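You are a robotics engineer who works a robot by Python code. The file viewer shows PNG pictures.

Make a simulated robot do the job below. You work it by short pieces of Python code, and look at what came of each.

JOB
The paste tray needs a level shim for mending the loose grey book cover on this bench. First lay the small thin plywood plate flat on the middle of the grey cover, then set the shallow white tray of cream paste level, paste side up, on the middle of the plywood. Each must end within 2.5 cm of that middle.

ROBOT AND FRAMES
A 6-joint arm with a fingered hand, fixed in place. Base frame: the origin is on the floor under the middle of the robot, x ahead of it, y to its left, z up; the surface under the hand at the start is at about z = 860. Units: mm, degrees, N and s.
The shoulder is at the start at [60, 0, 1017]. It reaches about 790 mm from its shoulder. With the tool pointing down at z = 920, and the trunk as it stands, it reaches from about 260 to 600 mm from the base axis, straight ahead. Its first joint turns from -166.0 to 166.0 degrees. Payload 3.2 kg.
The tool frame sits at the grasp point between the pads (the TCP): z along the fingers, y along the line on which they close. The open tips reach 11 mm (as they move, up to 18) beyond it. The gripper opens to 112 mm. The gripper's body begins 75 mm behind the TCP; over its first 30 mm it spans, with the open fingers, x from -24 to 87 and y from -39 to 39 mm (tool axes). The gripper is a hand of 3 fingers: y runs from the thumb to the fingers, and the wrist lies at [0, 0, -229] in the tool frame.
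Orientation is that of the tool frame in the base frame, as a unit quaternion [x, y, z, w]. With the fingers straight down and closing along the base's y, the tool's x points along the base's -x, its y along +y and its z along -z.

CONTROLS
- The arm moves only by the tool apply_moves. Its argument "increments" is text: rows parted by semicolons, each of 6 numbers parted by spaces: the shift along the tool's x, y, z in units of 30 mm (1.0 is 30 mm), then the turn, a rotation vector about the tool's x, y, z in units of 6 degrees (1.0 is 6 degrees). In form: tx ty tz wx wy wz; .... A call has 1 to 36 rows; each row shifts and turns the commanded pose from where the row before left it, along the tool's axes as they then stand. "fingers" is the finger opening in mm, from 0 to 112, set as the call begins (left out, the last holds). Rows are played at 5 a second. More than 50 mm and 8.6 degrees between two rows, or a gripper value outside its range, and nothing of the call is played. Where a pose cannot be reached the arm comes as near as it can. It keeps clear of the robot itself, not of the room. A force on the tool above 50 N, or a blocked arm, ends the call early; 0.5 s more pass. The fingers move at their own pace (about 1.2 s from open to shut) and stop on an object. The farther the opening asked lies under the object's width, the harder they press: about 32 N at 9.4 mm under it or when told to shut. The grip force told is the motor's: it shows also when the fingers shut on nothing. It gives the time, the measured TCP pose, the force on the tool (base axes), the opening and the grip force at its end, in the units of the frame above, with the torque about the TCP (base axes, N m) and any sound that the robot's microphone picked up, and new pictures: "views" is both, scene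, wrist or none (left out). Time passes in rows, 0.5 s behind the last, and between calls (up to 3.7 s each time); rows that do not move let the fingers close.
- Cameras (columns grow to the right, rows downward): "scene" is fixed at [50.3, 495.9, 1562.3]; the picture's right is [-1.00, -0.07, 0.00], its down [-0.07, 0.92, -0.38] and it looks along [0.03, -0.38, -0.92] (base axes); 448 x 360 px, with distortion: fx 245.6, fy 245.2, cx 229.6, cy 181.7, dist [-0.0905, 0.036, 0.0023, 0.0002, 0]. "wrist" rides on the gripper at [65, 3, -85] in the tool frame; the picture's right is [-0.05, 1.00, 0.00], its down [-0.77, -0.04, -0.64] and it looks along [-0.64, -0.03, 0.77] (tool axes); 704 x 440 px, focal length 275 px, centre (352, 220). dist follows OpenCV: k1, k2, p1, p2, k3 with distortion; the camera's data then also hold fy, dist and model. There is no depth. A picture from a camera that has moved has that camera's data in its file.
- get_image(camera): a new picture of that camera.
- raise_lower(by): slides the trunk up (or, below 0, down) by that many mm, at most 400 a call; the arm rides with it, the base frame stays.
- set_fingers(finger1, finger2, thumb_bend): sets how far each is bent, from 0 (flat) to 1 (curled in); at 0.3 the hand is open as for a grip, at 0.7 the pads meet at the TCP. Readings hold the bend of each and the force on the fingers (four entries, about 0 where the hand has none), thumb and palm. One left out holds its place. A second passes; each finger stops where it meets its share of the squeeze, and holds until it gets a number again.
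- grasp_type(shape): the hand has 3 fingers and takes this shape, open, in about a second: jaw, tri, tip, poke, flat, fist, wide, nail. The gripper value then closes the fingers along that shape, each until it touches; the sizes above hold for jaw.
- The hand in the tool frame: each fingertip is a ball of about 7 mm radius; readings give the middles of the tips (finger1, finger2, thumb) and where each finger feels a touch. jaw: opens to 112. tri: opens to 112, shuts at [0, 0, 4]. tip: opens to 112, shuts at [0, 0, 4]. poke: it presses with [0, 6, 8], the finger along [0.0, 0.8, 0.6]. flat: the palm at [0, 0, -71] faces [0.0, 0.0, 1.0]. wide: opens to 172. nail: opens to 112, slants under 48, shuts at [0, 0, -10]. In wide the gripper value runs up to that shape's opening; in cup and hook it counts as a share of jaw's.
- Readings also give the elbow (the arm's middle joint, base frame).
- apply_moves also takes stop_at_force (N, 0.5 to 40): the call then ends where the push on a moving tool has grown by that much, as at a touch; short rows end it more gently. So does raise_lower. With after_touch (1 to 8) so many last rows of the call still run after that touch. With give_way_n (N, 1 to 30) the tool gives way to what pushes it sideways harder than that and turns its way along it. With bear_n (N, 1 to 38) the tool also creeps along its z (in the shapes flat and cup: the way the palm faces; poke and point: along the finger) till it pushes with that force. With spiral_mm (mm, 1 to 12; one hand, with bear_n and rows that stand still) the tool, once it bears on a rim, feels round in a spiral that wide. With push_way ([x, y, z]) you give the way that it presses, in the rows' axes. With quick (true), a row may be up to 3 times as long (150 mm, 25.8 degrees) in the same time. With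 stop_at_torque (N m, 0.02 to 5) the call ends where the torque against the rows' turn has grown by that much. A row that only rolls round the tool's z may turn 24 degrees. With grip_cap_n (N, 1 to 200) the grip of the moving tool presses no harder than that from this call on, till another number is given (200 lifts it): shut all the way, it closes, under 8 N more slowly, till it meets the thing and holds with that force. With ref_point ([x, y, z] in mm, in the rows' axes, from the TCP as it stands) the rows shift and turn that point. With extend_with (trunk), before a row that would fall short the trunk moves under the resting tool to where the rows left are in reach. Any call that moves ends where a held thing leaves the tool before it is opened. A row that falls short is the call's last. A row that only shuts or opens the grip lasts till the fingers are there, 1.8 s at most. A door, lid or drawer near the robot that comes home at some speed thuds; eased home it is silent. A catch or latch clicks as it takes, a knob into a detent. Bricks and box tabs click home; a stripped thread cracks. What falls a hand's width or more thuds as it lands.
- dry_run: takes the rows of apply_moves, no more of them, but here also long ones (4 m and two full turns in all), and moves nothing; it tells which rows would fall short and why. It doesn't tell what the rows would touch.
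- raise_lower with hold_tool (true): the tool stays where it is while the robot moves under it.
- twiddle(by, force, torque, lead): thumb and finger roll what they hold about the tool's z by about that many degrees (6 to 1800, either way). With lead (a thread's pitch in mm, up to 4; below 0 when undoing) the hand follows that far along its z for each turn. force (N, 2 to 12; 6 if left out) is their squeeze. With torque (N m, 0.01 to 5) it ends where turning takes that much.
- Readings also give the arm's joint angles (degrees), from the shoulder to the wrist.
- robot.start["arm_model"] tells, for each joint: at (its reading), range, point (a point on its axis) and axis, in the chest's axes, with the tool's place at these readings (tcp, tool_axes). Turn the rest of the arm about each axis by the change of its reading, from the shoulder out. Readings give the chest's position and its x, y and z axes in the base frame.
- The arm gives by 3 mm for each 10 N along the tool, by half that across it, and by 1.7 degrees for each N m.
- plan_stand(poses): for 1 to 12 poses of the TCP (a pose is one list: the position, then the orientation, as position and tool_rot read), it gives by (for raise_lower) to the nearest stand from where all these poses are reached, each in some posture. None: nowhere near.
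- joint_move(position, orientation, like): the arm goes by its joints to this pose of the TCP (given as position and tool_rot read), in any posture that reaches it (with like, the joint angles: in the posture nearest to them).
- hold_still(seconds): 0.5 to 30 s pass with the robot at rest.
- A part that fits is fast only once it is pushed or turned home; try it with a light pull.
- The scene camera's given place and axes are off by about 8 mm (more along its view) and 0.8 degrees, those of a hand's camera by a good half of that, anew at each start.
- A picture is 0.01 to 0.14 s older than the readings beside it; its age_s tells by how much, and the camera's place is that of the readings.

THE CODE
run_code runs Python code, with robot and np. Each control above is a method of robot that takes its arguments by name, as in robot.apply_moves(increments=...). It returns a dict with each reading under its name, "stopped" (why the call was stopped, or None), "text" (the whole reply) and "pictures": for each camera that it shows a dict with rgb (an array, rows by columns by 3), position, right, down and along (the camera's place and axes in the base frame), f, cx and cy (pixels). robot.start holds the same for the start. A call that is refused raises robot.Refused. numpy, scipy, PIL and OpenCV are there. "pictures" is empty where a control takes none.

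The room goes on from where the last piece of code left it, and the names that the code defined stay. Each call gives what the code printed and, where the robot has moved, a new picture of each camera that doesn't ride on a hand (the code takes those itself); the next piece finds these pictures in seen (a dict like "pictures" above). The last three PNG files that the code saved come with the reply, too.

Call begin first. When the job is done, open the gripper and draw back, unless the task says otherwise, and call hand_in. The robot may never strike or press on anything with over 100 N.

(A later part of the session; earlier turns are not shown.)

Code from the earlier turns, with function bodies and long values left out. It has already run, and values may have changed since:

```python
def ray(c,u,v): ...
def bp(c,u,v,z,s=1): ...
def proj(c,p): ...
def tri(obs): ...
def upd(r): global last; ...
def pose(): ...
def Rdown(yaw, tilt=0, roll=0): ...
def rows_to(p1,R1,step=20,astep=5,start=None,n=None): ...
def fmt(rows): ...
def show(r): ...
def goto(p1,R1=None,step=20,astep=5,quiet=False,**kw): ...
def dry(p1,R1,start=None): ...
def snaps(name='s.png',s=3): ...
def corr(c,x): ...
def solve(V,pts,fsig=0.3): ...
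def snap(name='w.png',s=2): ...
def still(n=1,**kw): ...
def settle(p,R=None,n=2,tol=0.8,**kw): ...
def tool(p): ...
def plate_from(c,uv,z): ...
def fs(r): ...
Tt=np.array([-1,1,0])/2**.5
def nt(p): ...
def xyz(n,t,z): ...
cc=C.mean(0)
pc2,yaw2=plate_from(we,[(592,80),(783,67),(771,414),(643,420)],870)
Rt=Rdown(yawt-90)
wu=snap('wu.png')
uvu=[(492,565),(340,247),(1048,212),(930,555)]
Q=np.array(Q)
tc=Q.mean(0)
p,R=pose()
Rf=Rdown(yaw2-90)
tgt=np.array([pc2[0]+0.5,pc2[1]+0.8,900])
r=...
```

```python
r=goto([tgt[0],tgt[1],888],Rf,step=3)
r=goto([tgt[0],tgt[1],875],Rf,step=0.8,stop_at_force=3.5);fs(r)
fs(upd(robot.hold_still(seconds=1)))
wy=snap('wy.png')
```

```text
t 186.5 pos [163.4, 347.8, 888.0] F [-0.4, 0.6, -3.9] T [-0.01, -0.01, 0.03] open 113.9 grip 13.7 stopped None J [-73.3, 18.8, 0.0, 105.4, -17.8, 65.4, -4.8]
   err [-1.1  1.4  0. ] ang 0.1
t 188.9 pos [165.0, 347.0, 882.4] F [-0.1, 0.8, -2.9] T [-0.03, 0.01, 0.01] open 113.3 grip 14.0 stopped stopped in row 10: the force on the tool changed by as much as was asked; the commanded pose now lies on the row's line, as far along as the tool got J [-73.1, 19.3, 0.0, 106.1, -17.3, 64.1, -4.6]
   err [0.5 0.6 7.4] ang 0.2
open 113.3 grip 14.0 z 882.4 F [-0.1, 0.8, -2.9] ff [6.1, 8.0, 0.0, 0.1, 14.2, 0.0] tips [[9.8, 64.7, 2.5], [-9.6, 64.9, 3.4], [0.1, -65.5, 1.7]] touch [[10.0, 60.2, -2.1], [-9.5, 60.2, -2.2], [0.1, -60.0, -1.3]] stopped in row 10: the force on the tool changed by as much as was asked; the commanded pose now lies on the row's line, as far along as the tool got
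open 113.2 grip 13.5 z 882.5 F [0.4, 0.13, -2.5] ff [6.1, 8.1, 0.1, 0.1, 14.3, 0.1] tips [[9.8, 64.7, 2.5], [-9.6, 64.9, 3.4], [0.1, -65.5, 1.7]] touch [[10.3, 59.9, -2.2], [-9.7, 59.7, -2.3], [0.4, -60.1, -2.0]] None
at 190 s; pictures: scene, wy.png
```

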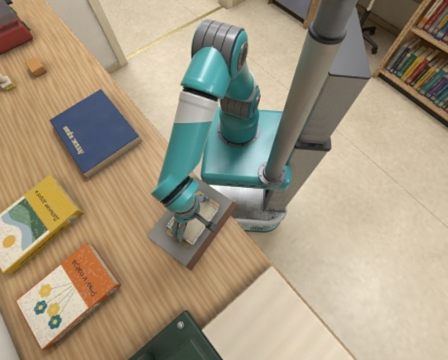

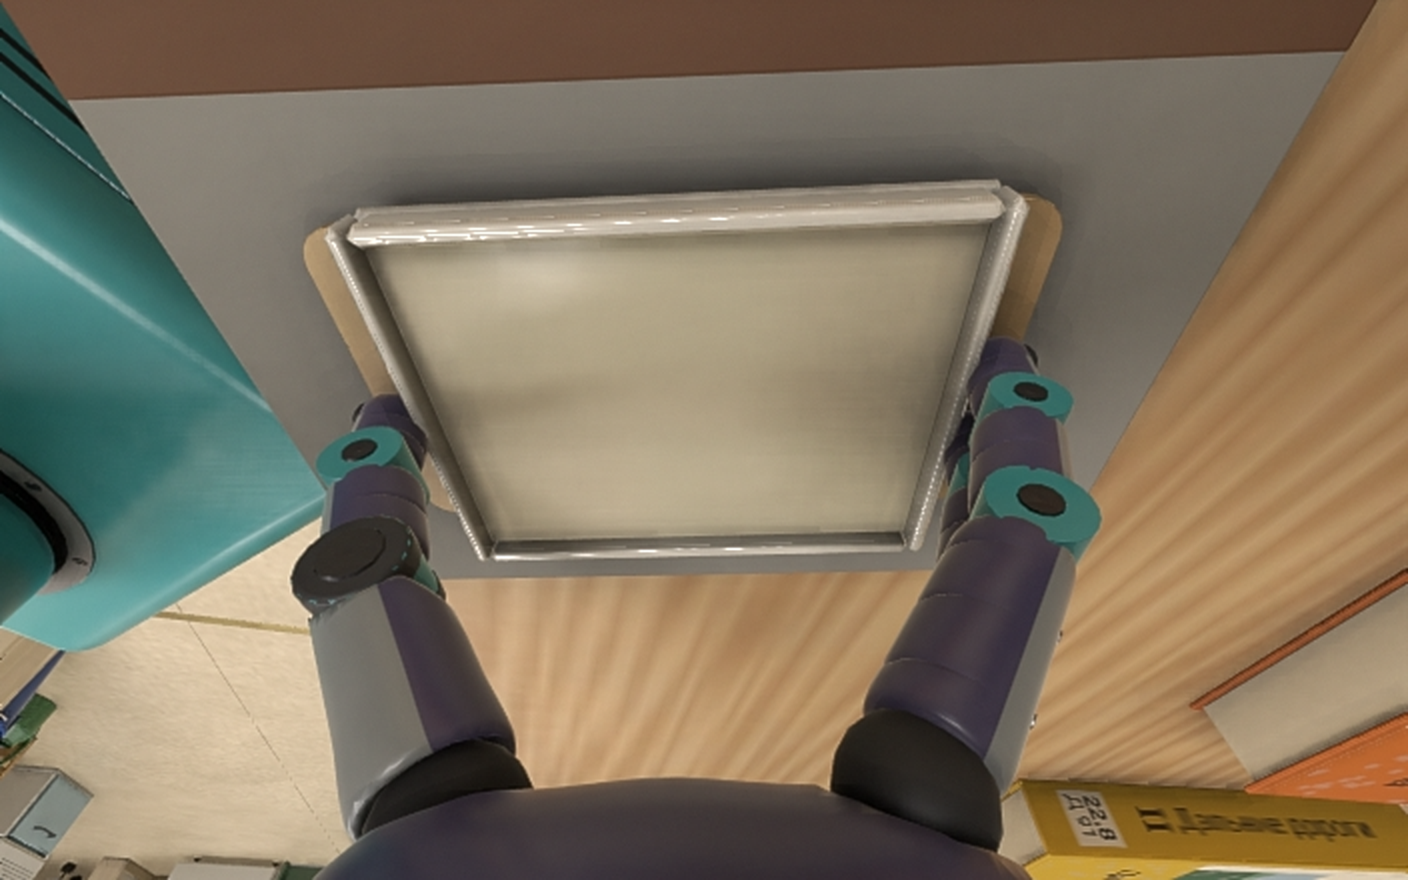

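```python
for i in range(5):
    upd(robot.apply_moves(increments=fmt([np.r_[0,0,0.5/30,0,0,0]])))
    r=upd(robot.hold_still(seconds=0.6));fs(r)
    if r['mean force'][2]>-0.6: break
fs(still(3,fingers=124))
fs(still(4,fingers=138))
p,R=pose()
r=goto(p+[0,0,30],Rf,step=4);fs(r)
wz=snap('wz.png')
```

```text
open 113.2 grip 13.8 z 882.5 F [0.22, -0.25, -2.6] ff [6.0, 8.2, 0.0, 0.0, 14.3, 0.1] tips [[9.8, 64.7, 2.5], [-9.6, 64.9, 3.4], [0.1, -65.5, 1.7]] touch [[10.2, 60.0, -1.5], [-10.0, 59.6, -1.9], [-0.6, -59.1, -2.1]] None
open 113.3 grip 14.0 z 881.9 F [-0.99, -0.04, -1.13] ff [5.8, 7.8, 0.0, 0.1, 14.5, 0.0] tips [[9.8, 64.7, 2.5], [-9.6, 64.9, 3.4], [0.1, -65.5, 1.7]] touch [[10.0, 59.1, -2.3], [-10.3, 58.6, -1.5], [0.6, -60.9, -1.8]] None
open 113.3 grip 14.1 z 881.8 F [-0.59, -0.67, -0.02] ff [6.0, 7.9, 0.0, 0.1, 14.3, 0.0] tips [[9.8, 64.7, 2.5], [-9.6, 64.9, 3.4], [0.1, -65.5, 1.7]] touch [[10.5, 59.0, -2.7], [-10.1, 58.8, -1.8], [0.0, -61.3, -2.1]] None
open 123.1 grip 0.1 z 880.1 F [-0.01, -0.15, 0.55] ff [0.0, 0.1, 0.0, 0.0, 0.0, 0.0] tips [[9.9, 68.0, 2.4], [-10.6, 68.9, 1.1], [-0.1, -69.7, -0.2]] touch None None
open 137.1 grip 0.1 z 880.1 F [-0.02, -0.26, -0.02] ff [0.1, 0.1, 0.0, 0.0, 0.0, 0.1] tips [[9.7, 76.4, -3.4], [-9.5, 75.5, -3.5], [-0.2, -76.7, -5.2]] touch None None
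t 197.8 pos [164.8, 345.8, 910.0] F [0.3, 0.3, -0.8] T [0.0, 0.0, -0.01] open 137.1 grip 0.0 stopped None J [-73.1, 16.7, 0.0, 103.0, -19.5, 70.7, -6.8]
   err [-1.  -1.6 -0.1] ang 0.2
open 137.1 grip 0.0 z 910.0 F [0.3, 0.3, -0.8] ff [0.0, 0.0, 0.1, 0.1, 0.0, 0.0] tips [[9.7, 76.4, -3.4], [-9.5, 75.5, -3.5], [-0.2, -76.7, -5.2]] touch None None
at 198 s; pictures: scene, wz.png
```

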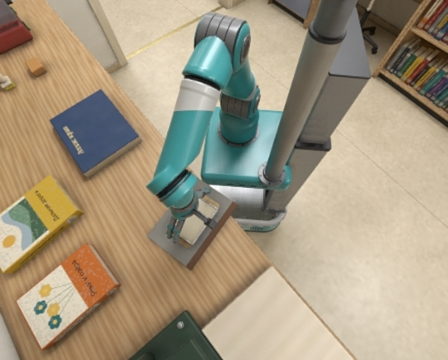

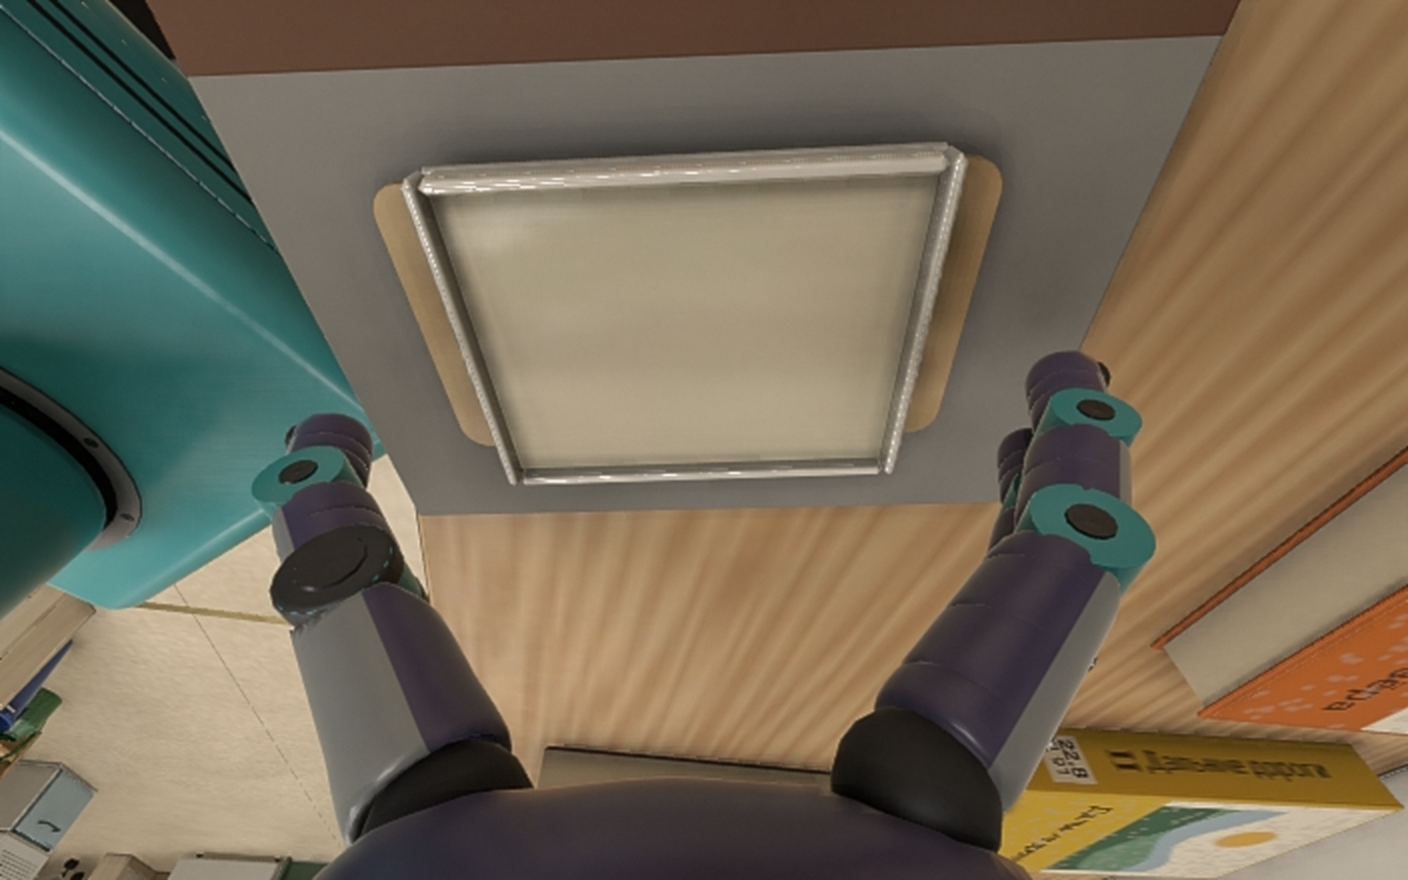

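```python
goto([tgt[0],tgt[1],1000],Rf,step=15,quiet=True)
goto([140,335,1020],Rdown(58,12),step=15,astep=6)
wf=snap('wf.png')
goto([330,240,1090],Rdown(30,0),step=20,fingers=160,grip_cap_n=200)
upd(robot.hold_still(seconds=2))
sf=snaps()
```

```text
t 203.0 pos [140.1, 335.5, 1019.9] F [-0.6, 0.2, 0.0] T [-0.02, 0.0, 0.02] open 137.1 grip 0.0 stopped None J [-74.4, 18.8, 0.0, 77.0, -36.4, 117.7, -113.1]
   err [ 0.1  0.5 -0.1] ang 0.3
t 205.7 pos [331.9, 240.2, 1089.2] F [0.0, 0.3, -0.8] T [0.03, 0.0, 0.05] open 163.1 grip 0.0 stopped None J [-41.3, 15.4, 0.0, 65.5, -42.7, 123.4, -121.6]
   err [ 1.9  0.2 -0.8] ang 0.4
at 208 s; pictures: scene, wf.png, s.png
```

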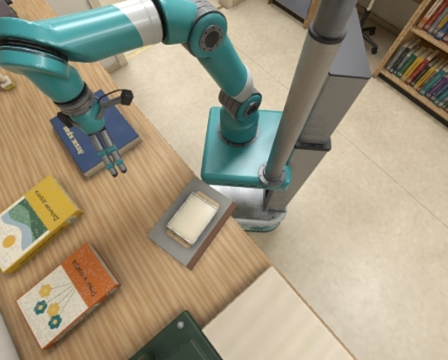

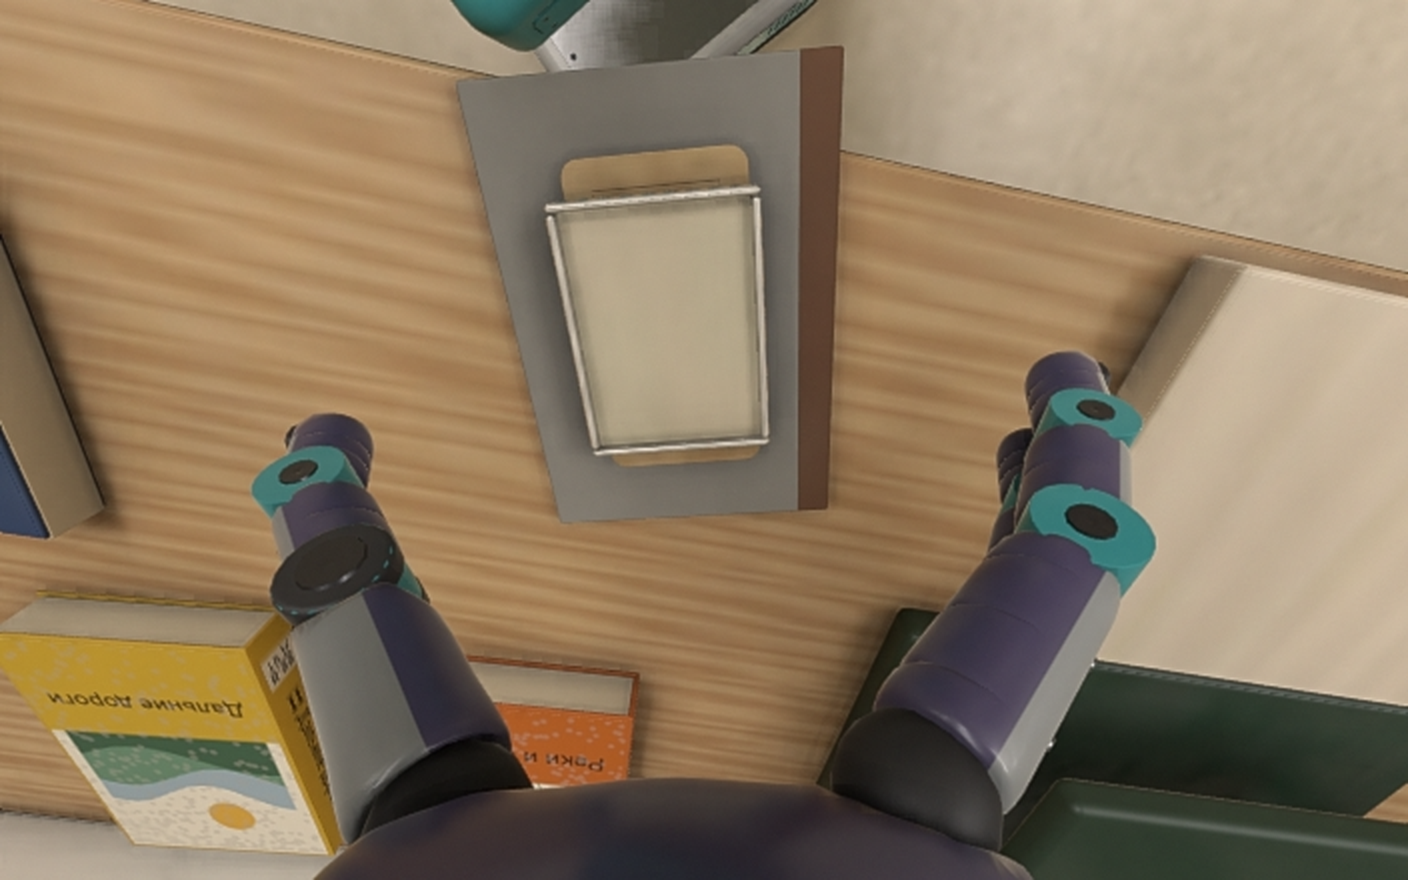

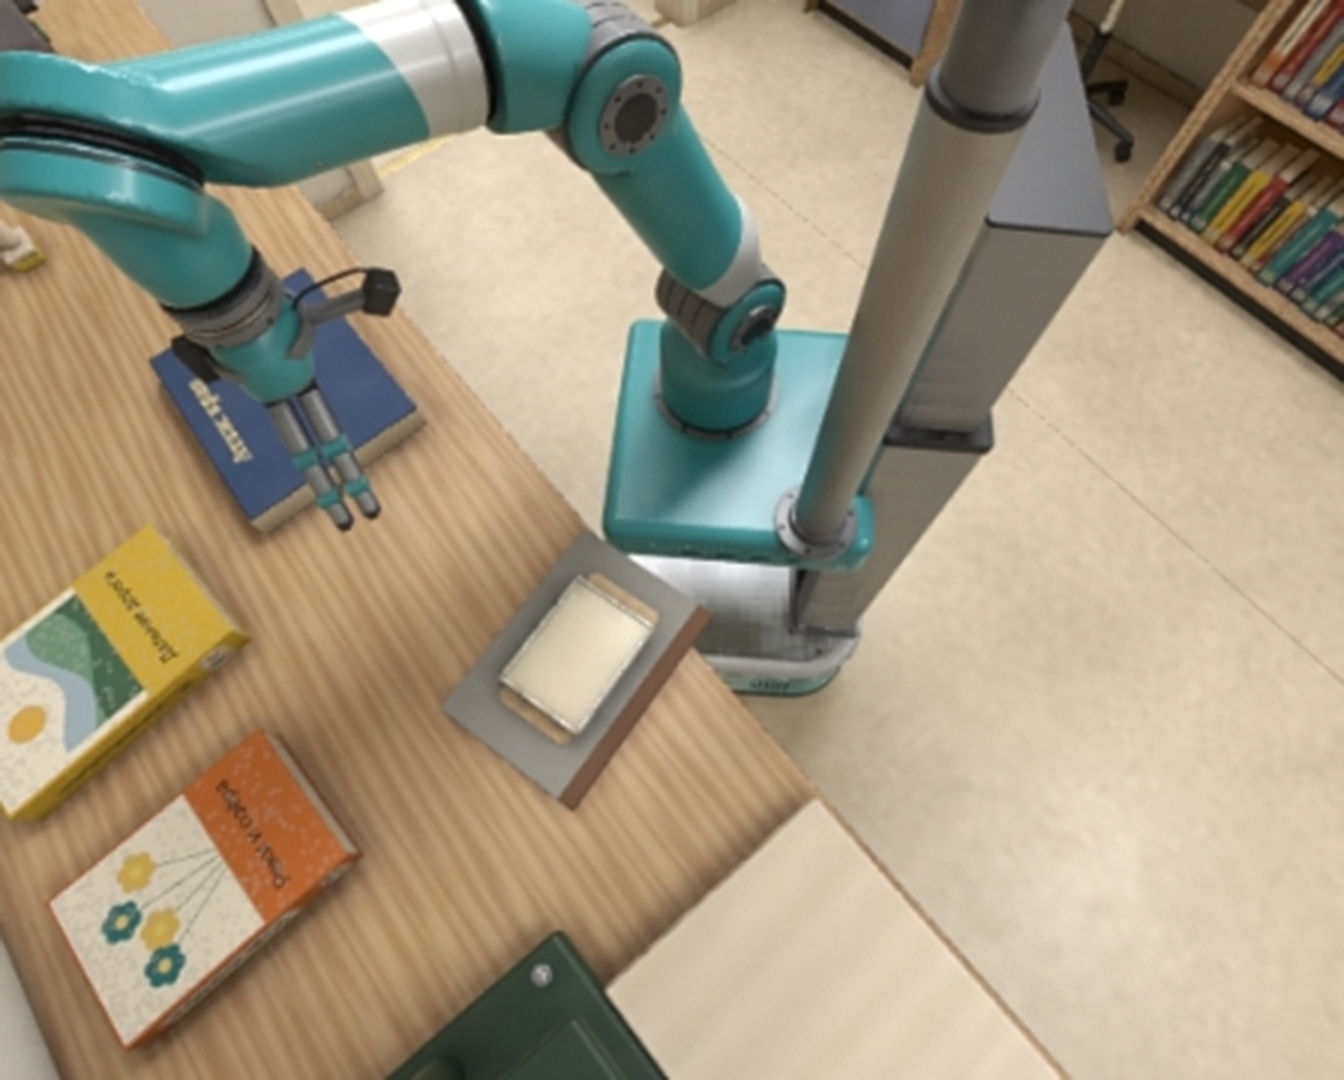

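```python
Cf=np.array([bp(wf,u,v,866.5,2) for u,v in [(457,82),(843,46),(828,509),(560,522)]])
Pf=np.array([bp(wf,u,v,870.5,2) for u,v in [(560,160),(747,143),(759,459),(614,467)]])
Tf=np.array([tri([(wf,*a,2),(wz,*b,2)])[0] for a,b in zip([(545,208),(761,189),(769,443),(594,455)],[(512,485),(402,184),(967,158),(893,474)])])
print('cover',Cf.mean(0),'moved',Cf.mean(0)-cc);print('plate-cover',Pf.mean(0)-Cf.mean(0));print('tray-plate',Tf.mean(0)-Pf.mean(0),'rim z',Tf[:,2])
```

```text
cover [166.6 348.7 866.5] moved [0.9 0.4 0.5]
plate-cover [-1.3 -3.4  4. ]
tray-plate [1.1 0.9 9.9] rim z [882.7 883.1 876.5 879.4]
at 208 s; pictures: none, as the robot has not moved
```

```python
for c,uv in [(wf,[(545,208),(761,189),(769,443),(594,455)]),(wz,[(512,485),(402,184),(967,158),(893,474)])]:
    q=np.array([bp(c,u,v,882.5,2) for u,v in uv]);print(q.mean(0),np.array([np.linalg.norm(q[i]-q[i-1]) for i in range(4)]))
q=np.array([bp(wu,u,v,872,2) for u,v in uvu]);print('on bench',np.array([np.linalg.norm(q[i]-q[i-1]) for i in range(4)]))
```

```text
[166.5 345.5 882.5] [118.6  89.9 118.2  90.4]
[163.9 345.6 882.5] [120.4  90.  119.3  90.4]
on bench [119.9  88.9 120.1  90. ]
at 208 s; pictures: none, as the robot has not moved
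```

Request:
hand_in()

```text
Handed in.
```

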